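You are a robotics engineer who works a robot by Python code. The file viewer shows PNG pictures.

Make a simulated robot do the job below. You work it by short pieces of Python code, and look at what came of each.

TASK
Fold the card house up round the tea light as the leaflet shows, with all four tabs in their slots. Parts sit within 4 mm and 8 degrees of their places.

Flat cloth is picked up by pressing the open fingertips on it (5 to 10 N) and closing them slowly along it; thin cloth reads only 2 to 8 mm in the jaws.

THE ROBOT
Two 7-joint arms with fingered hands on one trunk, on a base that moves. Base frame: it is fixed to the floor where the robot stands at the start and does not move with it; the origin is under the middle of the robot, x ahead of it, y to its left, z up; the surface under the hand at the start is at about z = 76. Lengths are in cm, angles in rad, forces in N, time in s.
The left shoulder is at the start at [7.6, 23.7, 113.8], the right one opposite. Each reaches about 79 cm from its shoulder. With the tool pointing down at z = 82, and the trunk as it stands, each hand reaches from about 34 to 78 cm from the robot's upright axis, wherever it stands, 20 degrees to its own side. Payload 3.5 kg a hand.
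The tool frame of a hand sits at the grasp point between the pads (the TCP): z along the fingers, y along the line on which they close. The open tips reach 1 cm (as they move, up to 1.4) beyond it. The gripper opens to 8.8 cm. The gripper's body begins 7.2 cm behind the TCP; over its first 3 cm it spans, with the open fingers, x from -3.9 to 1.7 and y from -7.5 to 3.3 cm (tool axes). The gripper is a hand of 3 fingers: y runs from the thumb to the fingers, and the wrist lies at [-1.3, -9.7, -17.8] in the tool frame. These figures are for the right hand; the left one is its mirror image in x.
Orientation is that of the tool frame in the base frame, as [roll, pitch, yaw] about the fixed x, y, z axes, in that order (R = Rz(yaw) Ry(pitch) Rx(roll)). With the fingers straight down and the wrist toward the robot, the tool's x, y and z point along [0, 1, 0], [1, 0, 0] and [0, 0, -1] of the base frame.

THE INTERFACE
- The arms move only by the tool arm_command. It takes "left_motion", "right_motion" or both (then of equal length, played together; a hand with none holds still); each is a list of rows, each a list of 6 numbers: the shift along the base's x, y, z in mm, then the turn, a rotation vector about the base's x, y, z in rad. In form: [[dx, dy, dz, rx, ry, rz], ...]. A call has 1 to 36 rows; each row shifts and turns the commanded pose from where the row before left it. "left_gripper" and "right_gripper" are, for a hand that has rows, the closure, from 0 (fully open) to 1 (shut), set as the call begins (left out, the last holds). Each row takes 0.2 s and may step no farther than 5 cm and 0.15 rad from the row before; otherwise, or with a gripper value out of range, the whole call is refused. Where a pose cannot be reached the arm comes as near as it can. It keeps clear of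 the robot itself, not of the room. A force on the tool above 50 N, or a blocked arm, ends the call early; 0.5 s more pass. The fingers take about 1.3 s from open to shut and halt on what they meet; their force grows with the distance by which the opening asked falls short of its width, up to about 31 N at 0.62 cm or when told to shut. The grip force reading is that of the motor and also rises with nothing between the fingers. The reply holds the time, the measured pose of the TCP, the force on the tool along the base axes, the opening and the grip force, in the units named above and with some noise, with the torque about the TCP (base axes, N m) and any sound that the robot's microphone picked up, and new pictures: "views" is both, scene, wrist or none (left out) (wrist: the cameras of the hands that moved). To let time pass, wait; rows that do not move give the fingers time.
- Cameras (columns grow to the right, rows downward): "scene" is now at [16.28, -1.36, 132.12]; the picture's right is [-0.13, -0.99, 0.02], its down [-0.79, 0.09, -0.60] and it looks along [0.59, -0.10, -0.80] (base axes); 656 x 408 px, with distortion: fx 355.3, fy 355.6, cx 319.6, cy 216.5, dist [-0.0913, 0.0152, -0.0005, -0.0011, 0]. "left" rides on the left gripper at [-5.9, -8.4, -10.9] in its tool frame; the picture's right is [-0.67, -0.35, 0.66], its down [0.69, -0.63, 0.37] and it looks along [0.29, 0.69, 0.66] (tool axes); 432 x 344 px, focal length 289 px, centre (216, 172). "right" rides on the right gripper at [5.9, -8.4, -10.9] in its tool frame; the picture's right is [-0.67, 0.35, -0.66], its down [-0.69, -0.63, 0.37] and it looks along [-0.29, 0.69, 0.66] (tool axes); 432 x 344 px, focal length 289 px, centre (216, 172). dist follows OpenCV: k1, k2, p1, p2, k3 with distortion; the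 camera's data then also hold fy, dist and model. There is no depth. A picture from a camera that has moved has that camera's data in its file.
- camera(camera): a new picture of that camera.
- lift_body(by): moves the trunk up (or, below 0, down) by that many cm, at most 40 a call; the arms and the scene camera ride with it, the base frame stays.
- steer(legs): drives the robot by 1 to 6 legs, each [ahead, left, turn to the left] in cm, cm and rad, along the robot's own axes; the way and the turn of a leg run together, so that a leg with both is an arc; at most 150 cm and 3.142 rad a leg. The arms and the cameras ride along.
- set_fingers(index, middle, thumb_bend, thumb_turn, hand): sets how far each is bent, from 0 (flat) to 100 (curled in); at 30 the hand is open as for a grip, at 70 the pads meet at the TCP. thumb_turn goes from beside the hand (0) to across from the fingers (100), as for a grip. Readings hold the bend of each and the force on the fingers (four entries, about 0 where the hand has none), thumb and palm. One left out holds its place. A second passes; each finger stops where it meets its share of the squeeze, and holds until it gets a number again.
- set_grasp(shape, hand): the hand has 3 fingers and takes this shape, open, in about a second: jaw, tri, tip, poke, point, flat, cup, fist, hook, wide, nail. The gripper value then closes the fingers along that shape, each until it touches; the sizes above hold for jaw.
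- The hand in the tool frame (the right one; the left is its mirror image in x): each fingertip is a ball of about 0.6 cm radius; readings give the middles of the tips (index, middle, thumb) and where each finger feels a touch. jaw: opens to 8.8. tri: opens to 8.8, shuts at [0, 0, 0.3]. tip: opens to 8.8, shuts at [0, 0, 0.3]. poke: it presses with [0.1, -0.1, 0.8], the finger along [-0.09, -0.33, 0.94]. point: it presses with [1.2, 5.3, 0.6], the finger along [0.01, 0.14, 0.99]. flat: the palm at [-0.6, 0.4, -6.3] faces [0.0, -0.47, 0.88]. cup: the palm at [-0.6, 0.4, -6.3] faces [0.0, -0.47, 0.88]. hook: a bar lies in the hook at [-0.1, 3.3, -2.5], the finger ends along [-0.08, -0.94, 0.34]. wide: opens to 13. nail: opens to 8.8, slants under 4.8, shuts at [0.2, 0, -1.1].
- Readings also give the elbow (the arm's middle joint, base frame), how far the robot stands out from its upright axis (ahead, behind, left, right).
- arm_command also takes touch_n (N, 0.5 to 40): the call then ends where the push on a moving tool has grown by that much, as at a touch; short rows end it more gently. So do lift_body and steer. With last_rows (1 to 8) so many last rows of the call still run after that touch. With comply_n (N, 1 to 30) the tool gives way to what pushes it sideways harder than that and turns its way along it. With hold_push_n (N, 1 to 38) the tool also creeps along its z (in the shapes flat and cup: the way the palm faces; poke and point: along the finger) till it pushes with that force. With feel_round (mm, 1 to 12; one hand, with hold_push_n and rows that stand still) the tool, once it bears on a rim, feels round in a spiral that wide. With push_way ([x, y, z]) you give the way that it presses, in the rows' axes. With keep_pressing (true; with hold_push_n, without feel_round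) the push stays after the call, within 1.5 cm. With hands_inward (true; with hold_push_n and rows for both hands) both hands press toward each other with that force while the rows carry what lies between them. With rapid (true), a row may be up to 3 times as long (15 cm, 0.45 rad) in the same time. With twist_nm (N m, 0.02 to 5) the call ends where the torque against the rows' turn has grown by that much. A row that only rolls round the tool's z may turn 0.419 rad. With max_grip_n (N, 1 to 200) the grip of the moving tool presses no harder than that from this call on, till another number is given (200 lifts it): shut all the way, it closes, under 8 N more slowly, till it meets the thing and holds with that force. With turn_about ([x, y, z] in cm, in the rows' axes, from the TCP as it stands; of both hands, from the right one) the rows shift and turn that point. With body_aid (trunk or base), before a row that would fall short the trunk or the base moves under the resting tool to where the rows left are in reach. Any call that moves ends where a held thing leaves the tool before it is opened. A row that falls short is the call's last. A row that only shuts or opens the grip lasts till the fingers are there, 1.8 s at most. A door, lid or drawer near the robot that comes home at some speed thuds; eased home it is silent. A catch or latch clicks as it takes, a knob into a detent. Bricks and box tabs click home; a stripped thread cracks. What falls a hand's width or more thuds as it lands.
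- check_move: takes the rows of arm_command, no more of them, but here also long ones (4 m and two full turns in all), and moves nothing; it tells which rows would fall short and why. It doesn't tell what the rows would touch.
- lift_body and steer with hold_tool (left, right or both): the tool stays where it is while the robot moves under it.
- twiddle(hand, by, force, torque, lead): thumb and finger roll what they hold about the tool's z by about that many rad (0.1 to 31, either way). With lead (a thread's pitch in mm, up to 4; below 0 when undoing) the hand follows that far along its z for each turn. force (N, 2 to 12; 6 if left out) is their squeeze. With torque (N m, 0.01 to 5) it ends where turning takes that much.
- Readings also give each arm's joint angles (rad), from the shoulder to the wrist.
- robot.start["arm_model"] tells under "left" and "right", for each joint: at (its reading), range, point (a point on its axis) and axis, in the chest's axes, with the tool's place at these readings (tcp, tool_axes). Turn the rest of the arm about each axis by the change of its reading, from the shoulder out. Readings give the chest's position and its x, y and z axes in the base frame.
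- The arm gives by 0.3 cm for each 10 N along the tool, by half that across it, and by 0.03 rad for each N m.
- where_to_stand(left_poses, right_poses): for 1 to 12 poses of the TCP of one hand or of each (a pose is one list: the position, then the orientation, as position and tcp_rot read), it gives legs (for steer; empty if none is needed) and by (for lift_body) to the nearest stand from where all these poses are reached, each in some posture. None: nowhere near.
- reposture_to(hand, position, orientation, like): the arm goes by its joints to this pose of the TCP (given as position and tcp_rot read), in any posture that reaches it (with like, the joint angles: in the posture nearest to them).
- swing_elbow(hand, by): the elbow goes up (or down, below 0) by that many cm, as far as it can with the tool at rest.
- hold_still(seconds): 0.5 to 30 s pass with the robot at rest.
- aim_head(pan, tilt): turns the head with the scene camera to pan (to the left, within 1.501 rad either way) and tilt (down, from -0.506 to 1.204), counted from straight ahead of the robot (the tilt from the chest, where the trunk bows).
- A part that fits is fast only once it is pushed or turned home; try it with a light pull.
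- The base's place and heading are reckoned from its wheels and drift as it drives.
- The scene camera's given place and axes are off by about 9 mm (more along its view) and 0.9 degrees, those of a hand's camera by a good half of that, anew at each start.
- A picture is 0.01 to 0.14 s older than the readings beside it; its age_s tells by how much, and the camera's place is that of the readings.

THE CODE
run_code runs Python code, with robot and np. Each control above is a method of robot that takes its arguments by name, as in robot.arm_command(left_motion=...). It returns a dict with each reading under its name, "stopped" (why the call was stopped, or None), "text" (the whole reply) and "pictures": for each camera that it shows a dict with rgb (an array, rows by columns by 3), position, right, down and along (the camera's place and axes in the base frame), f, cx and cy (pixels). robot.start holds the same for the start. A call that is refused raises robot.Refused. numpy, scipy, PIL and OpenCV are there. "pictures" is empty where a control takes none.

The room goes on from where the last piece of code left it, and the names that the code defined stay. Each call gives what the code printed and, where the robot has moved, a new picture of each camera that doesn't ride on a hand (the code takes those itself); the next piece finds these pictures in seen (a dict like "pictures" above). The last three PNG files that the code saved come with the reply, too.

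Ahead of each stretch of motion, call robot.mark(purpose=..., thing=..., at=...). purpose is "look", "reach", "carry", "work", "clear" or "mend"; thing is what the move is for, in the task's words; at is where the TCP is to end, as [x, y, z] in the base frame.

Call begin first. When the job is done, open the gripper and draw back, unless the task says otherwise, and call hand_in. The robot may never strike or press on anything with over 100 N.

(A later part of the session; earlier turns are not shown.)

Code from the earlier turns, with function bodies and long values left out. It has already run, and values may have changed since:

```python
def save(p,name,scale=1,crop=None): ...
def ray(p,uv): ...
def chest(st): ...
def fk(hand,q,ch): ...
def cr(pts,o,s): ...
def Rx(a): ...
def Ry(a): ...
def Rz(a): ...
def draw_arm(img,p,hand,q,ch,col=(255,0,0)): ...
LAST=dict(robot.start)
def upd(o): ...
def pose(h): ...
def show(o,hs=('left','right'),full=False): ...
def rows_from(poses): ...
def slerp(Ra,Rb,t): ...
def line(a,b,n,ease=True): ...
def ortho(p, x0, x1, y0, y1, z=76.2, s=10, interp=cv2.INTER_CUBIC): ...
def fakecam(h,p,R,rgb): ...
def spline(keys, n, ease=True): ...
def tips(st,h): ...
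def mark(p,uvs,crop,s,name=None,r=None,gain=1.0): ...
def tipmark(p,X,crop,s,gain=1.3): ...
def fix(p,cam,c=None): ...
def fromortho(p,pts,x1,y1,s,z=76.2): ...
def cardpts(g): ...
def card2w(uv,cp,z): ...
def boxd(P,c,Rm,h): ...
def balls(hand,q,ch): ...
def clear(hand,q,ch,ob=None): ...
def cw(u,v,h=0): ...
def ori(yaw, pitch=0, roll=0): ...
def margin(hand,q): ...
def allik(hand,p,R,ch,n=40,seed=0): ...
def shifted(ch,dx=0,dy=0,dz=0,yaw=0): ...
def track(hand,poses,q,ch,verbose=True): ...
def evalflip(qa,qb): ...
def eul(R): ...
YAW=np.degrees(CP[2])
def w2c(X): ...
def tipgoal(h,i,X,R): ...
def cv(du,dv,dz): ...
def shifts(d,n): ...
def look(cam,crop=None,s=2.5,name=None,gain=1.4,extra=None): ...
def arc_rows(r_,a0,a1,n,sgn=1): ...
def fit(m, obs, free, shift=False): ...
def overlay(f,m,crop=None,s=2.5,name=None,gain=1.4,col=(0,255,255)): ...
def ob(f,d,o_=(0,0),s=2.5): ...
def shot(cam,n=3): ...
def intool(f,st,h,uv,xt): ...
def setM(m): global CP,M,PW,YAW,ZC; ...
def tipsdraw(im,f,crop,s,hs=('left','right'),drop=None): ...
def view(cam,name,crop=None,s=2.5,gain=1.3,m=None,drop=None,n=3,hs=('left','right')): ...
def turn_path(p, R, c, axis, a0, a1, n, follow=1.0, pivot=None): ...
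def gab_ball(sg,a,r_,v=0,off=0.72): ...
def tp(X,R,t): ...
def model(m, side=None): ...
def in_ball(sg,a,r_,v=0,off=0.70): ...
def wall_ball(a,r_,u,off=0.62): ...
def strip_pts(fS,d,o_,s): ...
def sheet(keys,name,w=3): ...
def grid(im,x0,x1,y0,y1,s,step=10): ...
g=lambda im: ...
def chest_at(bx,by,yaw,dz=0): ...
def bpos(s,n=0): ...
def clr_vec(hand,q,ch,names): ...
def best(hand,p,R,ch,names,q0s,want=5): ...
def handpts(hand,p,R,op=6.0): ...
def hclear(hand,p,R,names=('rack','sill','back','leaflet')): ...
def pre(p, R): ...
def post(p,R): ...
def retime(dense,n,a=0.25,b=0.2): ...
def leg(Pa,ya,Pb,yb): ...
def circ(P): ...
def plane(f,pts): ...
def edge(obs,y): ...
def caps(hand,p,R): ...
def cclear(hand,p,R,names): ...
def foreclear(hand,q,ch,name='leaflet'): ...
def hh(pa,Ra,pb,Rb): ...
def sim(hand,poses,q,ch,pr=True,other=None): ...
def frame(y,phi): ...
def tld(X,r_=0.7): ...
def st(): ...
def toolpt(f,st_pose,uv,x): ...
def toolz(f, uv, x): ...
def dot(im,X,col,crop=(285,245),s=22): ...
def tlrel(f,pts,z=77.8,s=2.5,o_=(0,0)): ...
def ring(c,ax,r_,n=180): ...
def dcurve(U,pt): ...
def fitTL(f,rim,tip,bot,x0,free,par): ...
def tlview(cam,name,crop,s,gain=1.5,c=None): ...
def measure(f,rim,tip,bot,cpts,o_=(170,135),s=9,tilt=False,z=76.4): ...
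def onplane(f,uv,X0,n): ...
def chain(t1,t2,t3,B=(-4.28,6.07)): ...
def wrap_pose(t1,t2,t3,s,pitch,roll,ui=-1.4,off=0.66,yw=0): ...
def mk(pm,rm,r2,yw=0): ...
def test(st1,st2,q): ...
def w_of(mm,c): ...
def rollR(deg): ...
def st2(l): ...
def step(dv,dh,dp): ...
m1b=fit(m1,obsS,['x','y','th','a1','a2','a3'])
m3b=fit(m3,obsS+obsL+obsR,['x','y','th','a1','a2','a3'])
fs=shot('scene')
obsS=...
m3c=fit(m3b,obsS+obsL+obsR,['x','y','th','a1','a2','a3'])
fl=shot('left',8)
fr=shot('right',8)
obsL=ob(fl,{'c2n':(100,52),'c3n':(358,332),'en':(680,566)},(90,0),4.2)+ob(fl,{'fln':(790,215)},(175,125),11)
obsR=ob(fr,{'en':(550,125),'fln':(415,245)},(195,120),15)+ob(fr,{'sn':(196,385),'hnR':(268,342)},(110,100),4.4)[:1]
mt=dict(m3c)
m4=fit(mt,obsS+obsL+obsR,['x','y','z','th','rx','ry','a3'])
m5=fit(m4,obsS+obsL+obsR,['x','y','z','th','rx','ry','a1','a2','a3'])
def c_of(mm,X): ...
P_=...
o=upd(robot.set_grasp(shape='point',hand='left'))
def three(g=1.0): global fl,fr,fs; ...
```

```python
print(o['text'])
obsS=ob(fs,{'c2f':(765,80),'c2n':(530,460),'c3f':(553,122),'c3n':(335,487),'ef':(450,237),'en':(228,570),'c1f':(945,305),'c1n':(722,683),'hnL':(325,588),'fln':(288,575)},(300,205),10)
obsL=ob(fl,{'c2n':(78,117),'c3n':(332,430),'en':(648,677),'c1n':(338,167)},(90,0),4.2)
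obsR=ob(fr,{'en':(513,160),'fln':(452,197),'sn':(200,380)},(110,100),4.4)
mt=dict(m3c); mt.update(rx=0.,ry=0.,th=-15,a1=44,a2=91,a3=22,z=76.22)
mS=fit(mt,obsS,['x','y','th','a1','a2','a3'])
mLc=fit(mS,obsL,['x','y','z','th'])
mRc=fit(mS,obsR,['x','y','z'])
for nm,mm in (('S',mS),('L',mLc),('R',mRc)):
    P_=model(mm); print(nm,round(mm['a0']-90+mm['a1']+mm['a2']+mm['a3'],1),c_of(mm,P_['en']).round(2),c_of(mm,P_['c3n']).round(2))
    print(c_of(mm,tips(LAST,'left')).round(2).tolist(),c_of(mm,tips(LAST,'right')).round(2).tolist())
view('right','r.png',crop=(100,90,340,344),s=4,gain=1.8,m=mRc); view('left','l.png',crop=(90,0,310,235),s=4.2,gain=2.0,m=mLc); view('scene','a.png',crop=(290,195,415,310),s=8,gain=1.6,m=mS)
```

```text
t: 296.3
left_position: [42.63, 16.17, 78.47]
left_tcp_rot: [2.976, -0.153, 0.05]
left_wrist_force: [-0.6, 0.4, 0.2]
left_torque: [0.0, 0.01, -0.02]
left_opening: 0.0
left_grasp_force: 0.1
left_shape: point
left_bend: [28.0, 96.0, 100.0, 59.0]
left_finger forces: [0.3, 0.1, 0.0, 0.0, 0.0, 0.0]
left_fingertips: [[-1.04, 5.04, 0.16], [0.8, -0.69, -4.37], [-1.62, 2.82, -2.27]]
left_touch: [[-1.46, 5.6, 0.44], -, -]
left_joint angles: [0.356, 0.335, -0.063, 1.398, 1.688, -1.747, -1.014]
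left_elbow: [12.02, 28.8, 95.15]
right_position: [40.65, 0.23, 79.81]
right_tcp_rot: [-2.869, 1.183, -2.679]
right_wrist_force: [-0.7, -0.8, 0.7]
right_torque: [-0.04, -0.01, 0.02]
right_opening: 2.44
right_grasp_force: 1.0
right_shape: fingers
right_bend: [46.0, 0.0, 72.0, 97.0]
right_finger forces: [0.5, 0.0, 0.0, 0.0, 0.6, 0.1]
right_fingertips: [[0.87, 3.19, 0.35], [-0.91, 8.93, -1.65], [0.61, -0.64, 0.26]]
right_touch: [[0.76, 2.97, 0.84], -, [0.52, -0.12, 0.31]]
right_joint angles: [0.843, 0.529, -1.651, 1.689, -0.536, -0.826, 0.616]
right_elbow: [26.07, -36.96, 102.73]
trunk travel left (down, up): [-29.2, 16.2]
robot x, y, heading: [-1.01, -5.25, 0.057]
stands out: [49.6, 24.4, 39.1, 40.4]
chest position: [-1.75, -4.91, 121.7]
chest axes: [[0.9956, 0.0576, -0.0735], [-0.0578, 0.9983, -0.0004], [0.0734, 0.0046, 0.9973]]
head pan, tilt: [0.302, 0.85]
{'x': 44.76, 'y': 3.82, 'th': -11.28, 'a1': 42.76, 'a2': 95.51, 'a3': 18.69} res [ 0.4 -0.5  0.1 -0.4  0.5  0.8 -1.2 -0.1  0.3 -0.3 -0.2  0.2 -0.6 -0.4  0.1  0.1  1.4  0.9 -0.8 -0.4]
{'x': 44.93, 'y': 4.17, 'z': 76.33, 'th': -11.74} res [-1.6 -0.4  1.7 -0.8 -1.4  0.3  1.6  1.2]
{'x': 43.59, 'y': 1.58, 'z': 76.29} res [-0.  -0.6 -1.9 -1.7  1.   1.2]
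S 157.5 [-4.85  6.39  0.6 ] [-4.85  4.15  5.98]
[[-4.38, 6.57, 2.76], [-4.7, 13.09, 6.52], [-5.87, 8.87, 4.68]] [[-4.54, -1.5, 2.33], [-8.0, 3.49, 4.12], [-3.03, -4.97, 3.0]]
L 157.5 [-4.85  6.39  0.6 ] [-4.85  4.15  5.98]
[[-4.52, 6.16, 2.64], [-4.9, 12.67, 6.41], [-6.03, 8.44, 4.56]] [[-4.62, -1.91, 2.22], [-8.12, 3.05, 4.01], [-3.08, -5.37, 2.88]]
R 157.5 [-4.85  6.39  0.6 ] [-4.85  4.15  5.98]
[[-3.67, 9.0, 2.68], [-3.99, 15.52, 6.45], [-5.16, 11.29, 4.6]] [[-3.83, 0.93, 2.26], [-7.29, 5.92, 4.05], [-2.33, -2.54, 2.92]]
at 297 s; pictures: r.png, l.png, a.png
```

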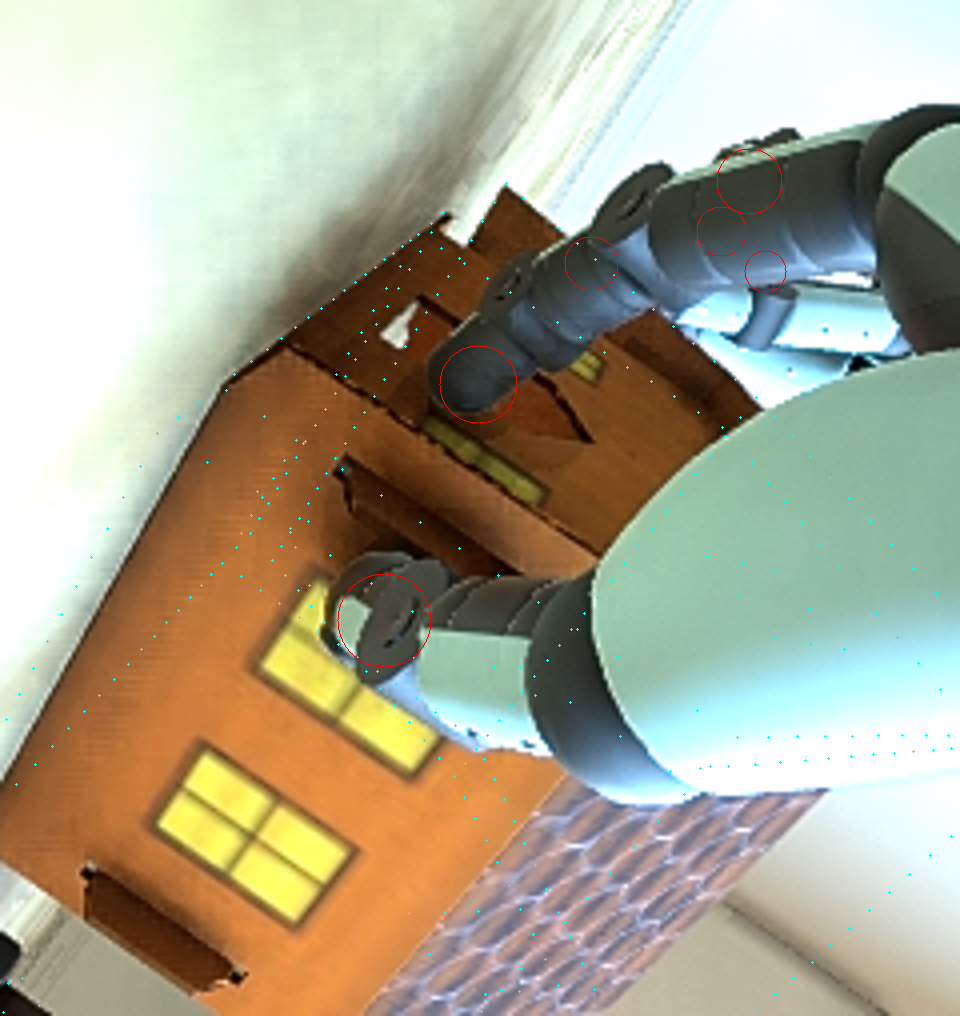

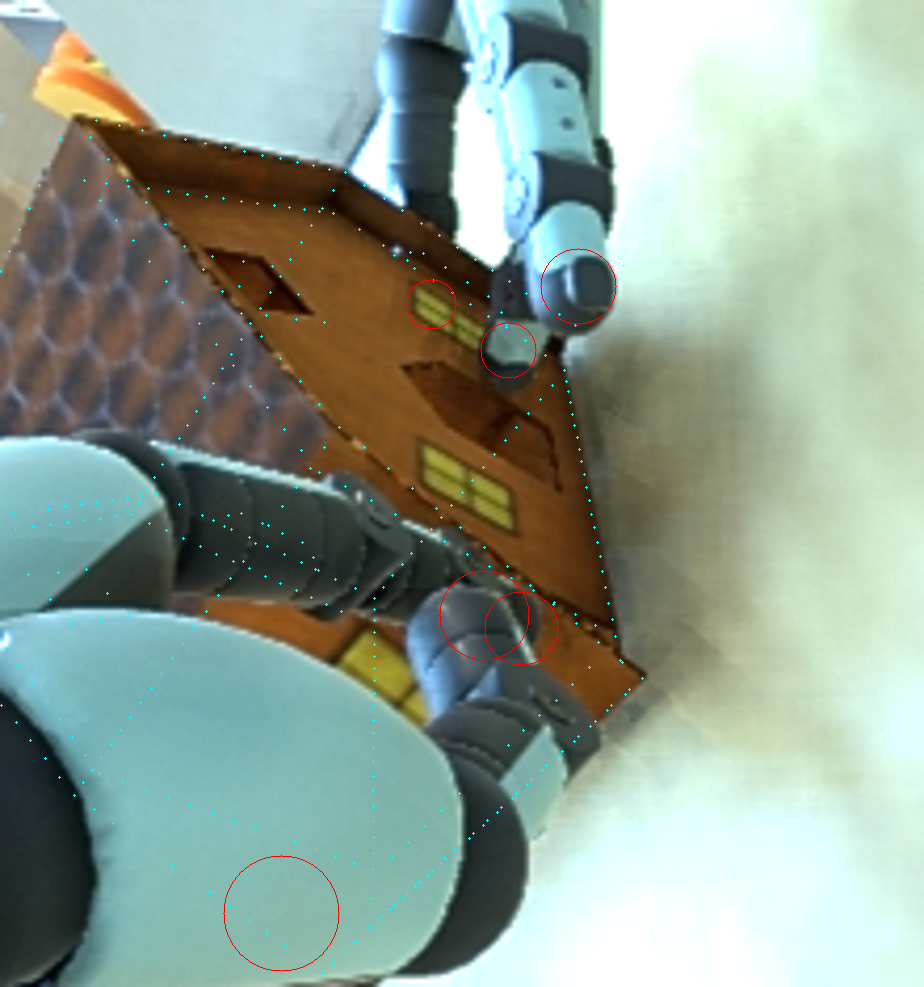

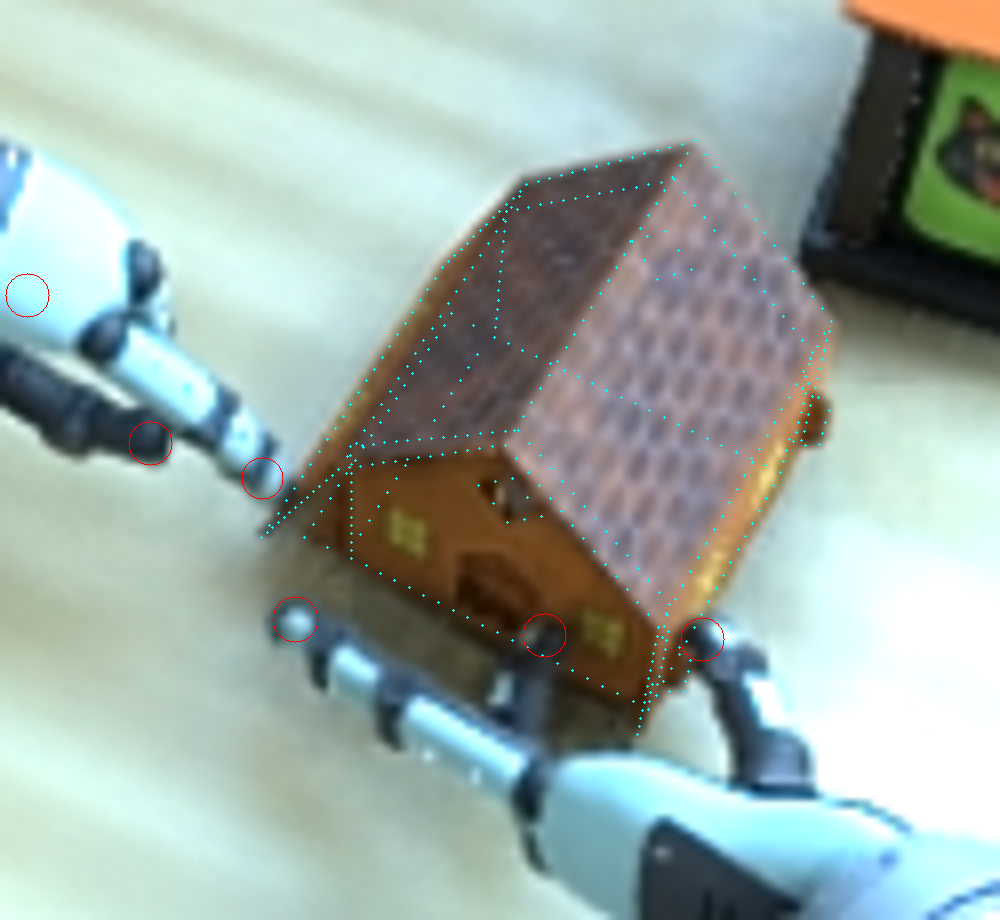

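```python
mh=dict(mS); mh.update(x=44.84,y=3.98,th=-11.5); setM(mh)
Pn=w_of(mLc,[-4.08,0,0]); nn=Rz(mLc['th'])[:,0]
print('door',[c_of(mLc,onplane(fl,cr([u],(90,0),4.2)[0],Pn,nn)).round(2).tolist() for u in [(403,367),(445,363),(550,428),(557,492),(440,425)]])
robot.mark(purpose='mend',thing='side wall of the card house',at=[float(x) for x in LAST['right_position']])
o=upd(robot.set_fingers(index=34,hand='right')); show(o)
def rep():
    print('L',LAST['left_fingertips'][0],LAST['left_bend'],o.get('left_touch')); print('R',LAST['right_fingertips'],LAST['right_bend'],o.get('right_touch'))
    print(w2c(tips(LAST,'left'))[0].round(2),w2c(tips(LAST,'right')).round(2).tolist())
rep(); three()
```

```text
door [[-4.08, -0.08, 4.33], [-4.08, -1.11, 3.38], [-4.08, -1.07, 0.89], [-4.08, 1.09, 0.99], [-4.08, 1.11, 3.59]]
t 298.2 stopped None
left pos [42.63, 16.2, 78.45] rot [2.978, -0.153, 0.05] F [0.1, 0.0, 0.3] open 0.0 grip 0.0 ff [0.6, 0.1, 0.0, 0.0, 0.0, 0.0] elbow [11.75, 29.08, 95.14] q [0.356, 0.337, -0.063, 1.398, 1.688, -1.749, -1.014]
right pos [40.66, 0.21, 79.8] rot [-2.869, 1.183, -2.679] F [-0.3, -0.8, -0.4] open 2.7 grip 0.2 ff [0.0, 0.0, 0.0, 0.1, 0.7, 0.0] elbow [26.07, -36.96, 102.73] q [0.843, 0.529, -1.651, 1.689, -0.536, -0.826, 0.616]
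L [-1.18, 5.26, -0.04] [29.0, 100.0, 97.0, 87.0] [[-1.65, 5.78, 0.4], None, None]
R [[0.99, 3.42, 0.4], [-0.91, 8.93, -1.65], [0.61, -0.64, 0.26]] [43.0, 0.0, 72.0, 98.0] [None, None, [0.46, -0.19, 0.36]]
[-4.58  6.19  2.94] [[-4.65, -1.5, 2.17], [-8.05, 3.28, 4.11], [-3.05, -5.17, 2.99]]
at 298 s; pictures: scene, l.png, a.png, r.png
```

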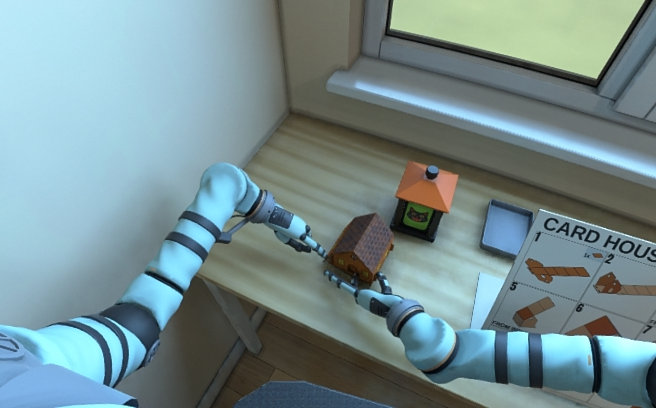

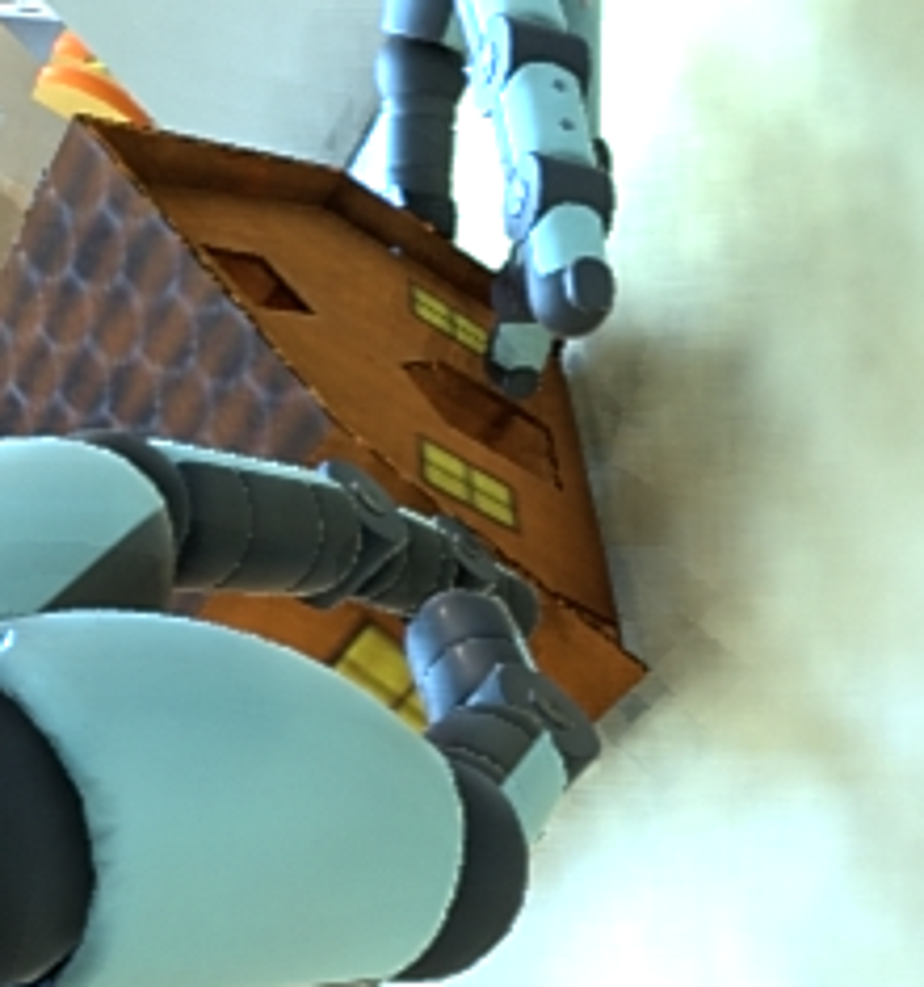

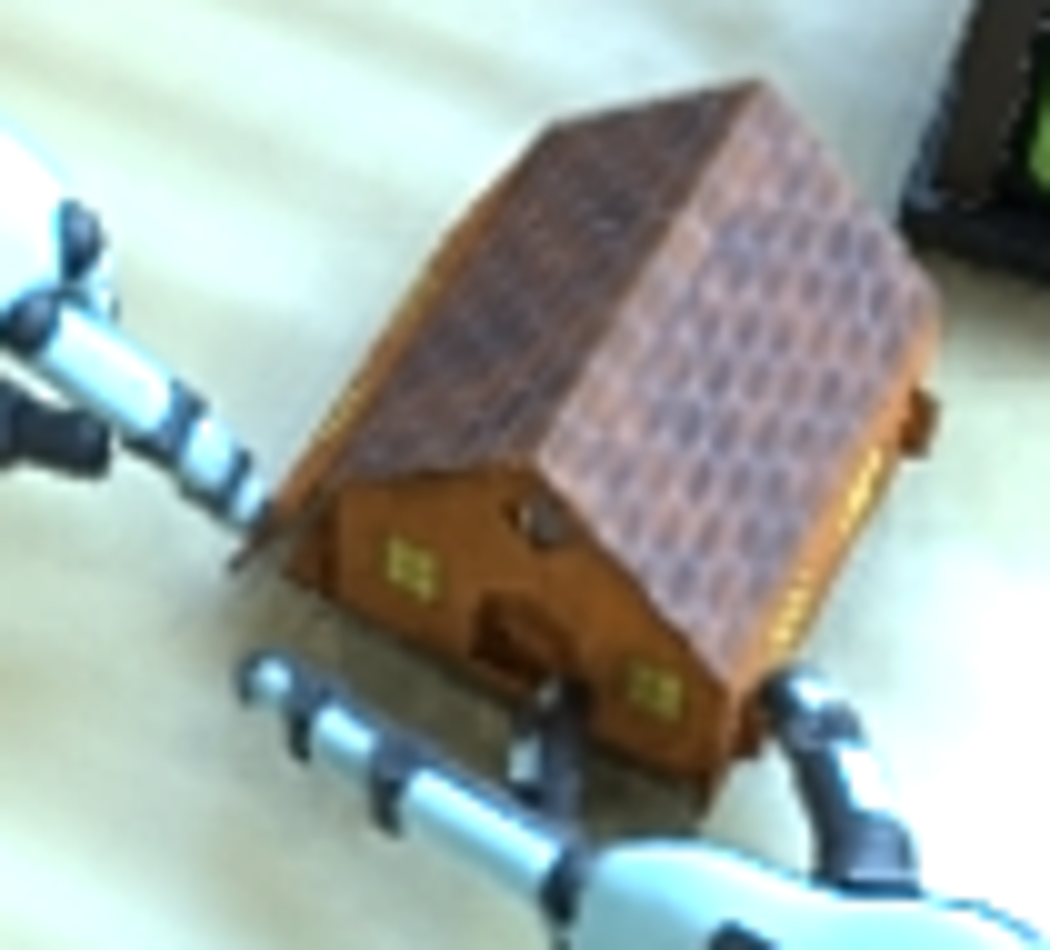

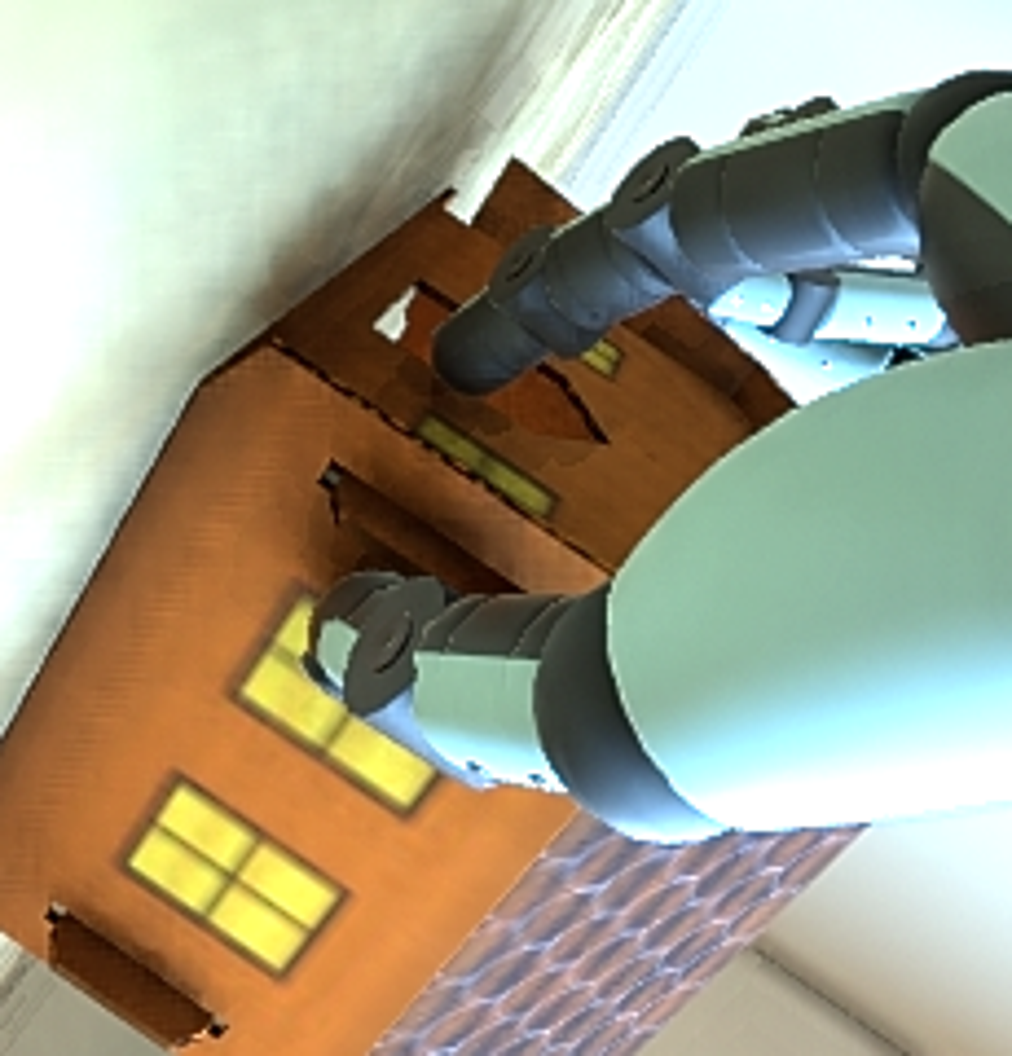

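```python
o=upd(robot.set_fingers(index=27,hand='right')); show(o); rep(); three()
```

```text
t 299.5 stopped None
left pos [42.64, 16.19, 78.47] rot [2.978, -0.153, 0.05] F [0.5, 0.2, 0.3] open 8.07 grip 0.1 ff [0.7, 0.1, 0.1, 0.0, 0.0, 0.1] elbow [11.75, 29.08, 95.14] q [0.356, 0.337, -0.063, 1.398, 1.688, -1.749, -1.014]
right pos [40.66, 0.21, 79.8] rot [-2.869, 1.183, -2.679] F [0.5, -1.0, 0.5] open 3.73 grip 0.8 ff [0.1, 0.1, 0.0, 0.0, 0.8, 0.0] elbow [26.15, -37.27, 102.49] q [0.843, 0.529, -1.651, 1.689, -0.536, -0.826, 0.616]
L [-1.2, 5.19, -0.05] [29.0, 100.0, 97.0, 87.0] [[-1.6, 5.67, 0.43], None, None]
R [[0.52, 4.67, 0.35], [-0.91, 8.93, -1.65], [0.61, -0.64, 0.26]] [34.0, 0.0, 71.0, 97.0] [None, None, [0.51, -0.36, 0.0]]
[-4.6   6.25  2.95] [[-5.05, -0.27, 2.5], [-8.05, 3.28, 4.11], [-3.05, -5.17, 2.99]]
at 299 s; pictures: scene, l.png, a.png, r.png
```

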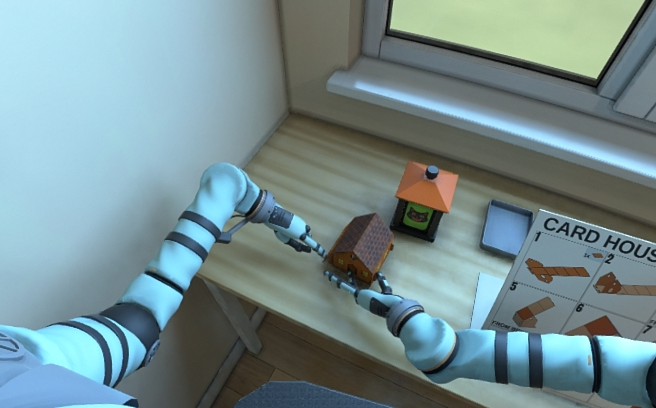

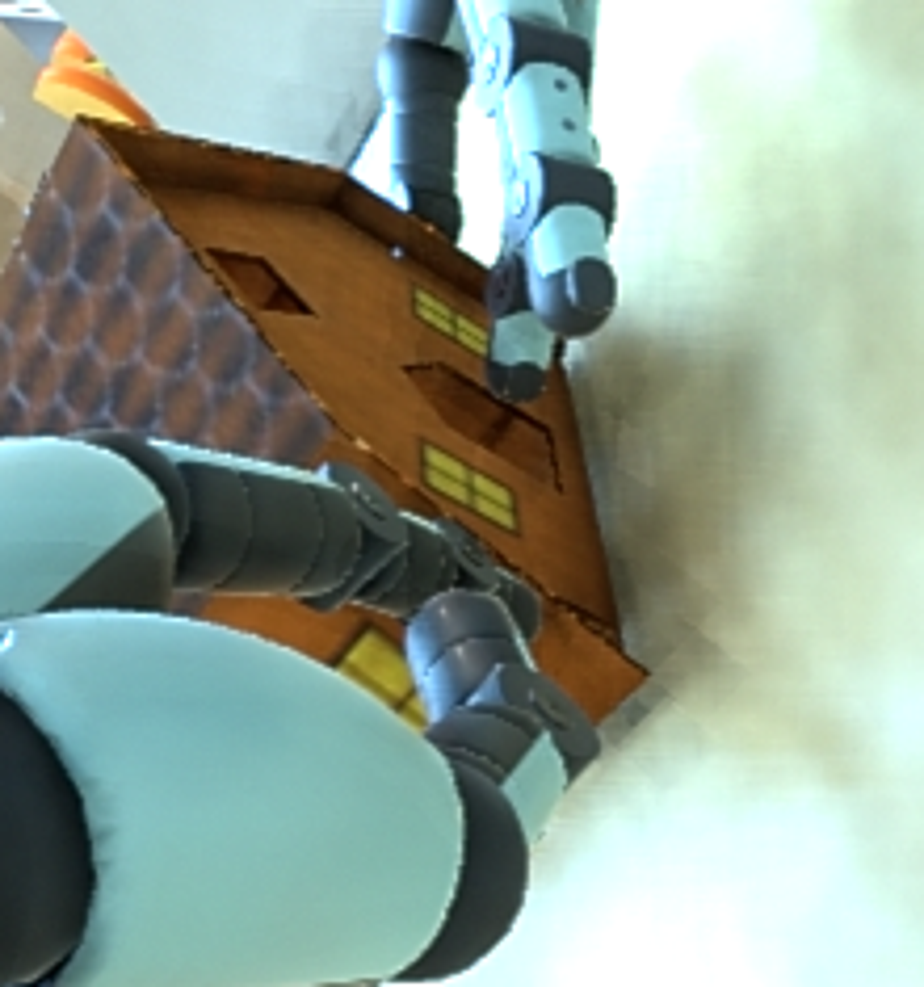

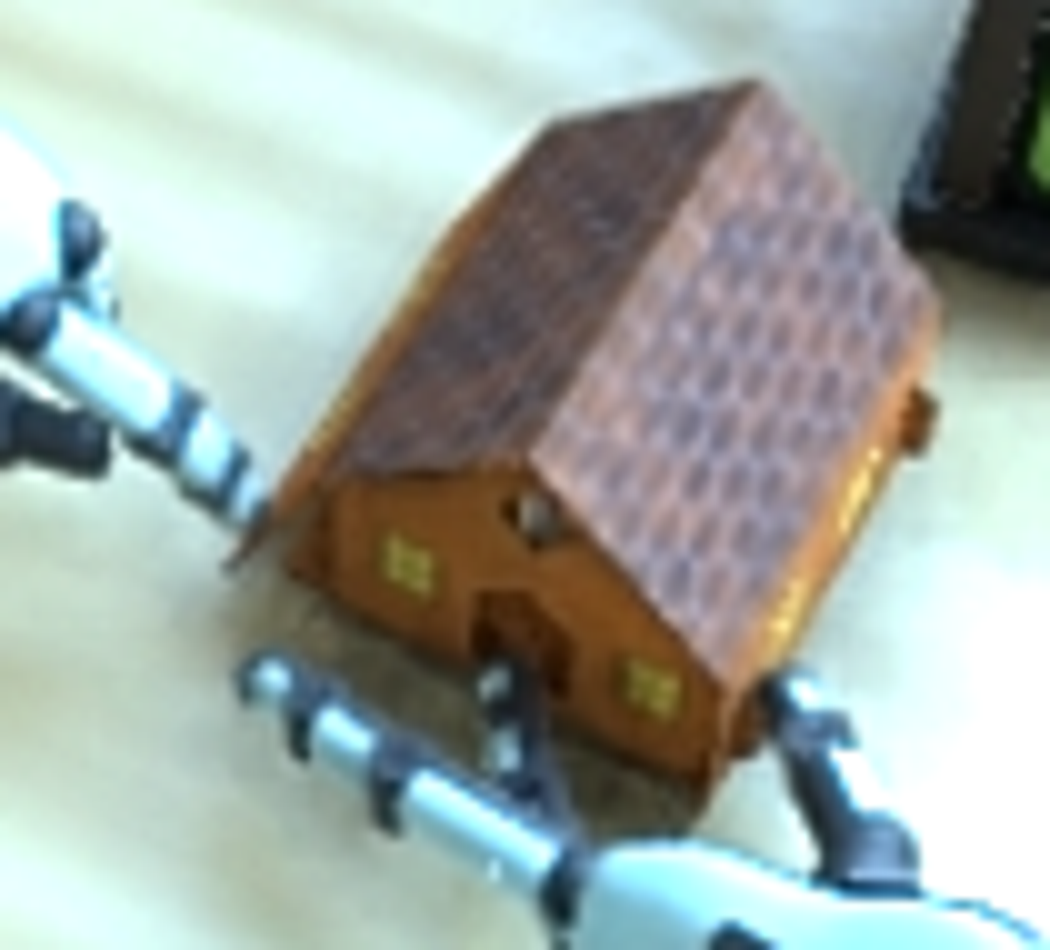

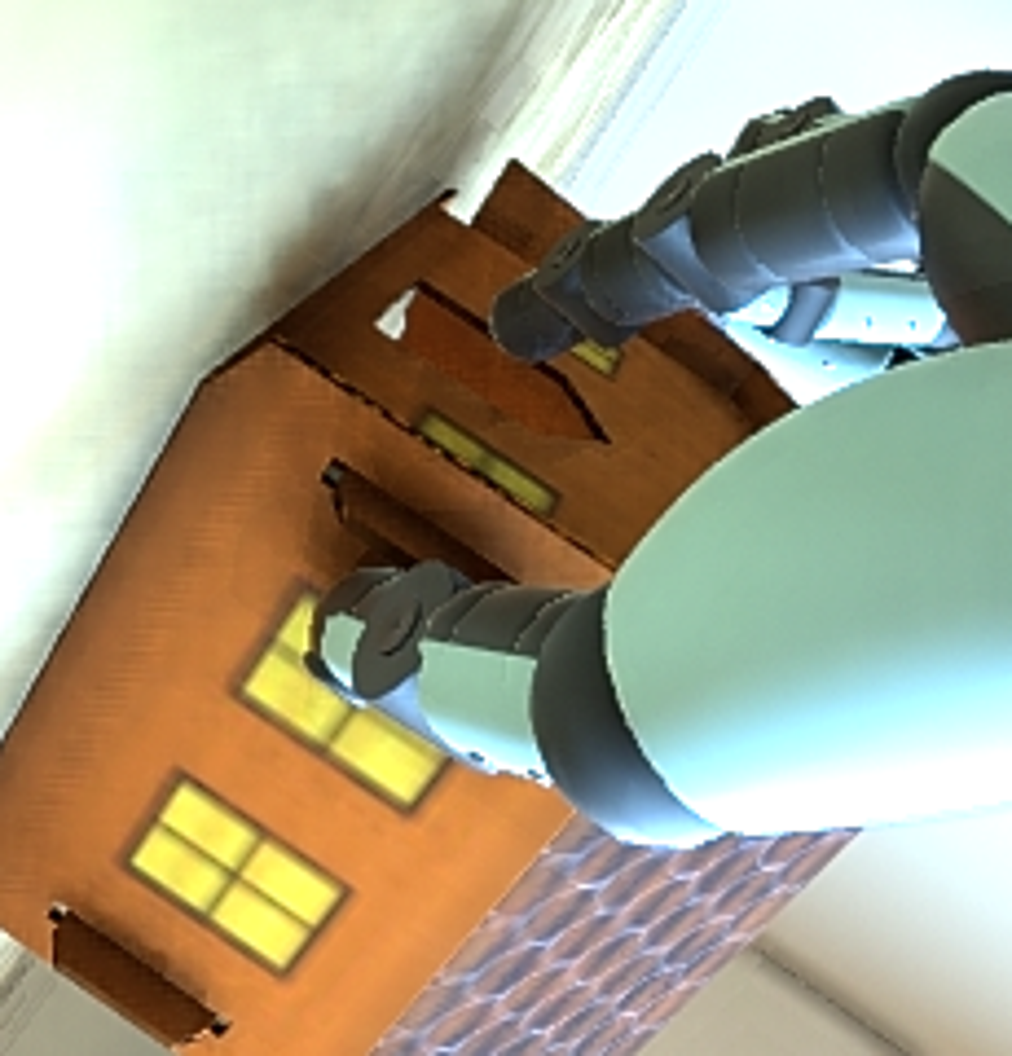

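```python
def tri2(f1,u1,f2,u2):
    d1=ray(f1,u1)[0]; d2=ray(f2,u2)[0]; t=np.linalg.lstsq(np.c_[d1,-d2],f2['position']-f1['position'],rcond=None)[0]
    return f1['position']+t[0]*d1,f2['position']+t[1]*d2
pR,RR=pose('right'); qR=np.array(LAST['right_joint angles']); ftR=np.array(LAST['right_fingertips']); ch2=chest(LAST)
im=mark(fs,[],(362,258,402,303),22,gain=1.3); tipsdraw(im,fs,np.array((362,258,402,303)),22); save(im,'a.png')
im=mark(fr,[],(160,190,260,290),9,gain=1.6); tipsdraw(im,fr,np.array((160,190,260,290)),9); save(im,'r.png')
a,b=tri2(fr,cr([(400,625)],(110,100),4.4),fs,cr([(828,735)],(300,205),10)); print(w2c([a,b]).round(2),((a-pR)@RR).round(2))
print('tool axes in house',(Rz(YAW).T@RR).round(2).T)
```

```text
[[-3.93 -5.95  3.05]
 [-3.42 -6.33  3.27]] [ 0.99 -1.01 -0.79]
tool axes in house [[-0.3  -0.23 -0.93]
 [-0.4   0.91 -0.1 ]
 [ 0.87  0.34 -0.36]]
at 299 s; pictures: a.png, r.png
```

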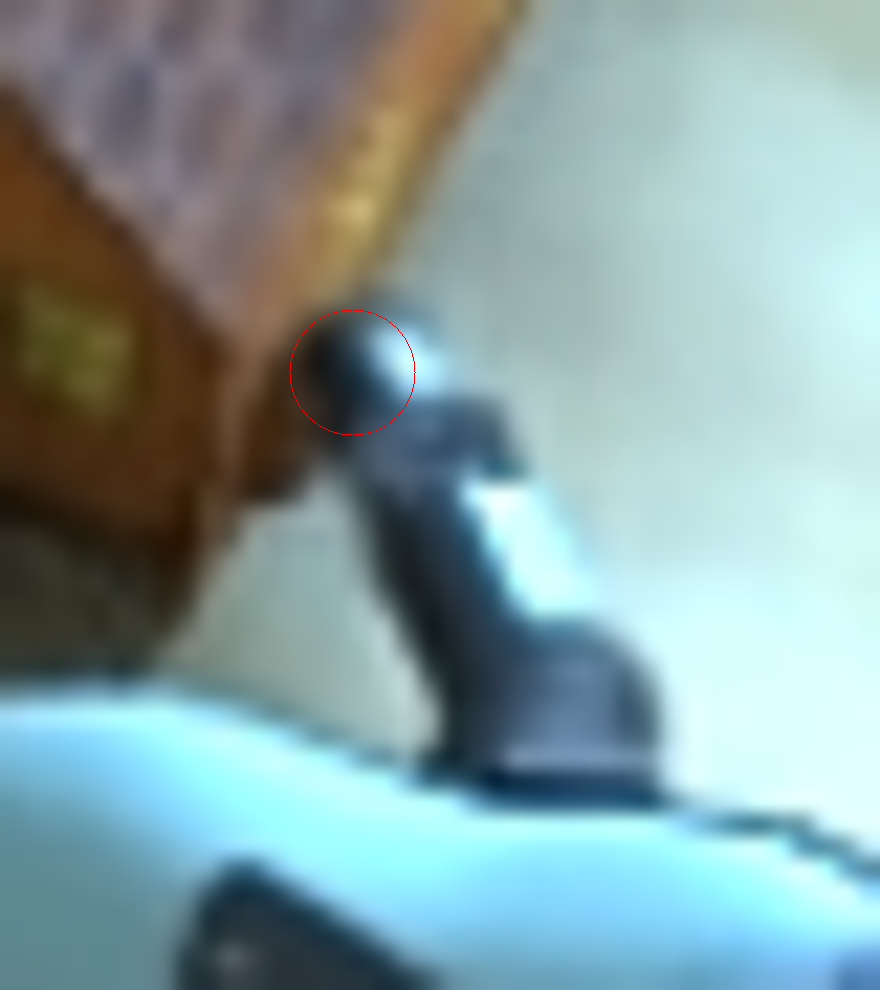

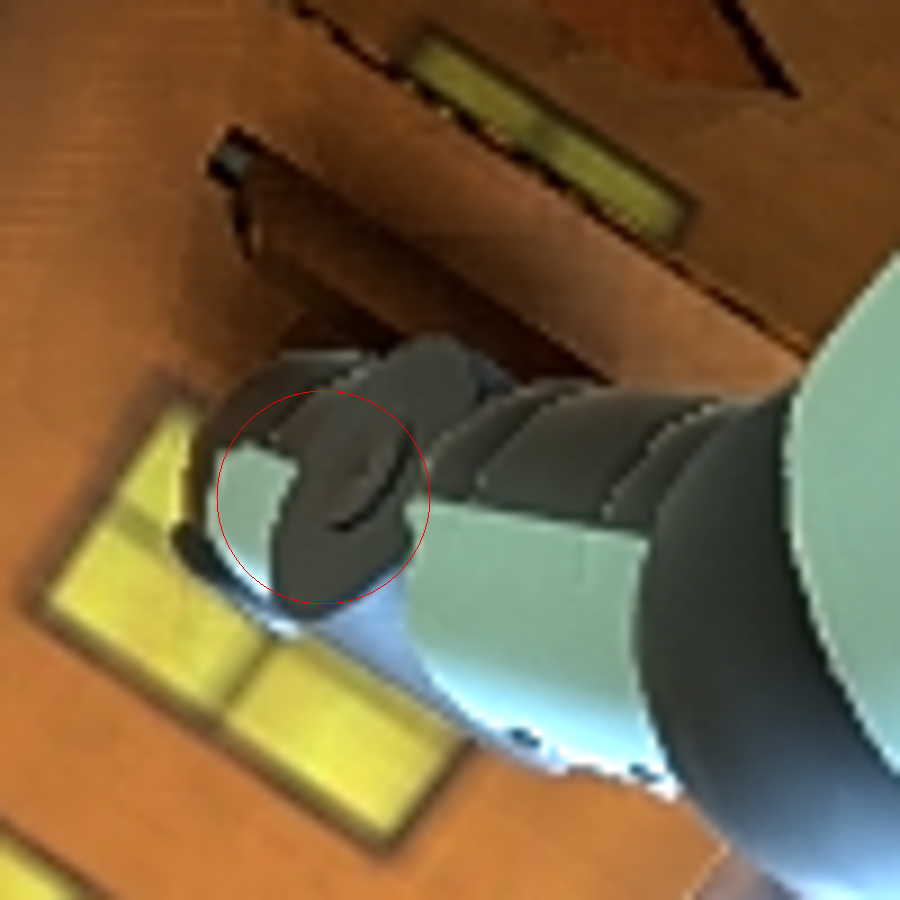

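```python
o=upd(robot.set_fingers(index=35,hand='right')); rep()
pR,RR=pose('right'); qR=np.array(LAST['right_joint angles']); ftR=np.array(LAST['right_fingertips'])
T0=pR+RR@ftR[2]
def yawR(dg): return tp(T0+cv(-0.35*np.radians(dg),0,0),Rz(-dg)@RR,ftR[2])
PR=[yawR(16.5*s_) for s_ in (0,0.06,0.2,0.38,0.57,0.75,0.9,1)]
for p,R in PR: print(w2c(p+ftR@R.T).round(2).tolist(),round(caps('right',p,R)[4][1][2]-2.2-76.03,1),hh(p,R,*pose('left')))
q,r=sim('right',PR,qR,ch2,pr=False); print(r,fk('right',q,ch2)[2][3].round(0),fk('right',q,ch2)[2][5].round(0),q.round(2))
print(robot.check_move(right_motion=rows_from(PR))['text'])
```

```text
L [-1.29, 5.28, -0.01] [29.0, 100.0, 97.0, 87.0] [[-1.56, 5.72, 0.43], None, None]
R [[0.55, 4.36, 0.29], [-0.91, 8.93, -1.65], [0.61, -0.64, 0.26]] [35.0, 0.0, 71.0, 97.0] [None, None, [0.46, -0.3, -0.02]]
[-4.67  6.14  2.9 ] [[-4.99, -0.58, 2.52], [-8.05, 3.28, 4.11], [-3.05, -5.17, 2.99]]
[[-4.99, -0.58, 2.52], [-8.05, 3.28, 4.11], [-3.05, -5.17, 2.99]] 0.9 (14.1, 'knuck', 'knuck')
[[-4.91, -0.55, 2.52], [-7.91, 3.36, 4.11], [-3.05, -5.17, 2.99]] 0.9 (13.9, 'knuck', 'knuck')
[[-4.74, -0.48, 2.52], [-7.57, 3.55, 4.11], [-3.07, -5.17, 2.99]] 0.9 (13.7, 'knuck', 'knuck')
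[[-4.51, -0.4, 2.52], [-7.13, 3.77, 4.11], [-3.08, -5.17, 2.99]] 0.9 (13.3, 'knuck', 'knuck')
[[-4.27, -0.33, 2.52], [-6.66, 3.98, 4.11], [-3.1, -5.17, 2.99]] 0.9 (13.0, 'knuck', 'knuck')
[[-4.03, -0.27, 2.52], [-6.2, 4.15, 4.11], [-3.12, -5.17, 2.99]] 0.9 (12.6, 'knuck', 'knuck')
[[-3.84, -0.24, 2.52], [-5.81, 4.28, 4.11], [-3.14, -5.17, 2.99]] 0.9 (12.3, 'knuck', 'knuck')
[[-3.7, -0.22, 2.52], [-5.54, 4.35, 4.11], [-3.15, -5.17, 2.99]] 0.9 (12.1, 'knuck', 'knuck')
(np.float64(0.0), np.float64(0.8), np.float64(5.2), np.float64(45.4)) [ 23. -34.  99.] [24. -7. 89.] [ 0.71  0.4  -1.53  1.67 -0.35 -1.15  0.56]
every row is in reach
right fingertips at the last pose, as now bent (base frame): [[41.2, 4.6, 78.6], [40.4, 9.3, 80.2], [40.8, -0.5, 79.1]]
at 300 s; pictures: scene
```

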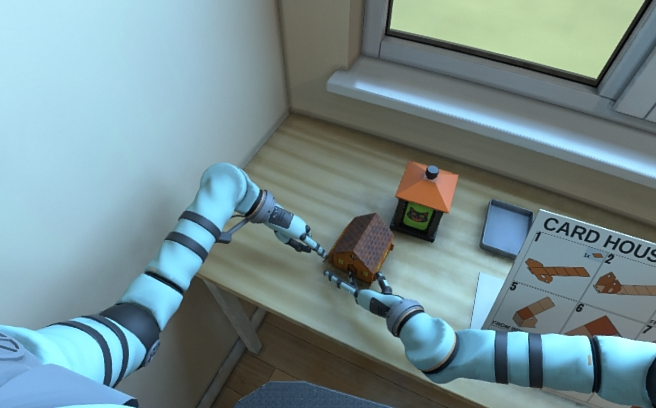

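```python
robot.mark(purpose='mend',thing='side wall of the card house',at=[float(x) for x in PR[-1][0].round(1)])
o=upd(robot.arm_command(right_motion=rows_from(PR))); show(o); rep(); three()
```

```text
t 302.1 stopped None
left pos [42.62, 16.21, 78.45] rot [2.978, -0.153, 0.05] F [-0.1, 0.2, 0.7] open 8.05 grip 0.0 ff [0.4, 0.1, 0.0, 0.0, 0.0, 0.0] elbow [11.83, 29.15, 95.18] q [0.356, 0.337, -0.063, 1.398, 1.688, -1.747, -1.014]
right pos [40.78, 0.06, 79.58] rot [-2.861, 1.175, -2.961] F [-0.5, -0.8, -1.1] open 3.63 grip 0.6 ff [0.0, 0.1, 0.1, 0.0, 0.4, 0.1] elbow [23.03, -34.54, 98.62] q [0.705, 0.4, -1.518, 1.66, -0.351, -1.14, 0.553]
  | right joints allow a turn about the tool's z of: [1.396, -2.443]
L [-1.08, 5.33, 0.04] [29.0, 100.0, 97.0, 87.0] [[-1.51, 5.75, 0.38], None, None]
R [[0.55, 4.36, 0.29], [-0.91, 8.93, -1.65], [0.61, -0.64, 0.26]] [35.0, 0.0, 71.0, 97.0] [None, None, [0.72, -0.47, -0.8]]
[-4.46  6.15  2.88] [[-3.65, -0.41, 2.28], [-5.47, 4.17, 3.86], [-3.1, -5.35, 2.77]]
at 302 s; pictures: scene, l.png, a.png, r.png
```

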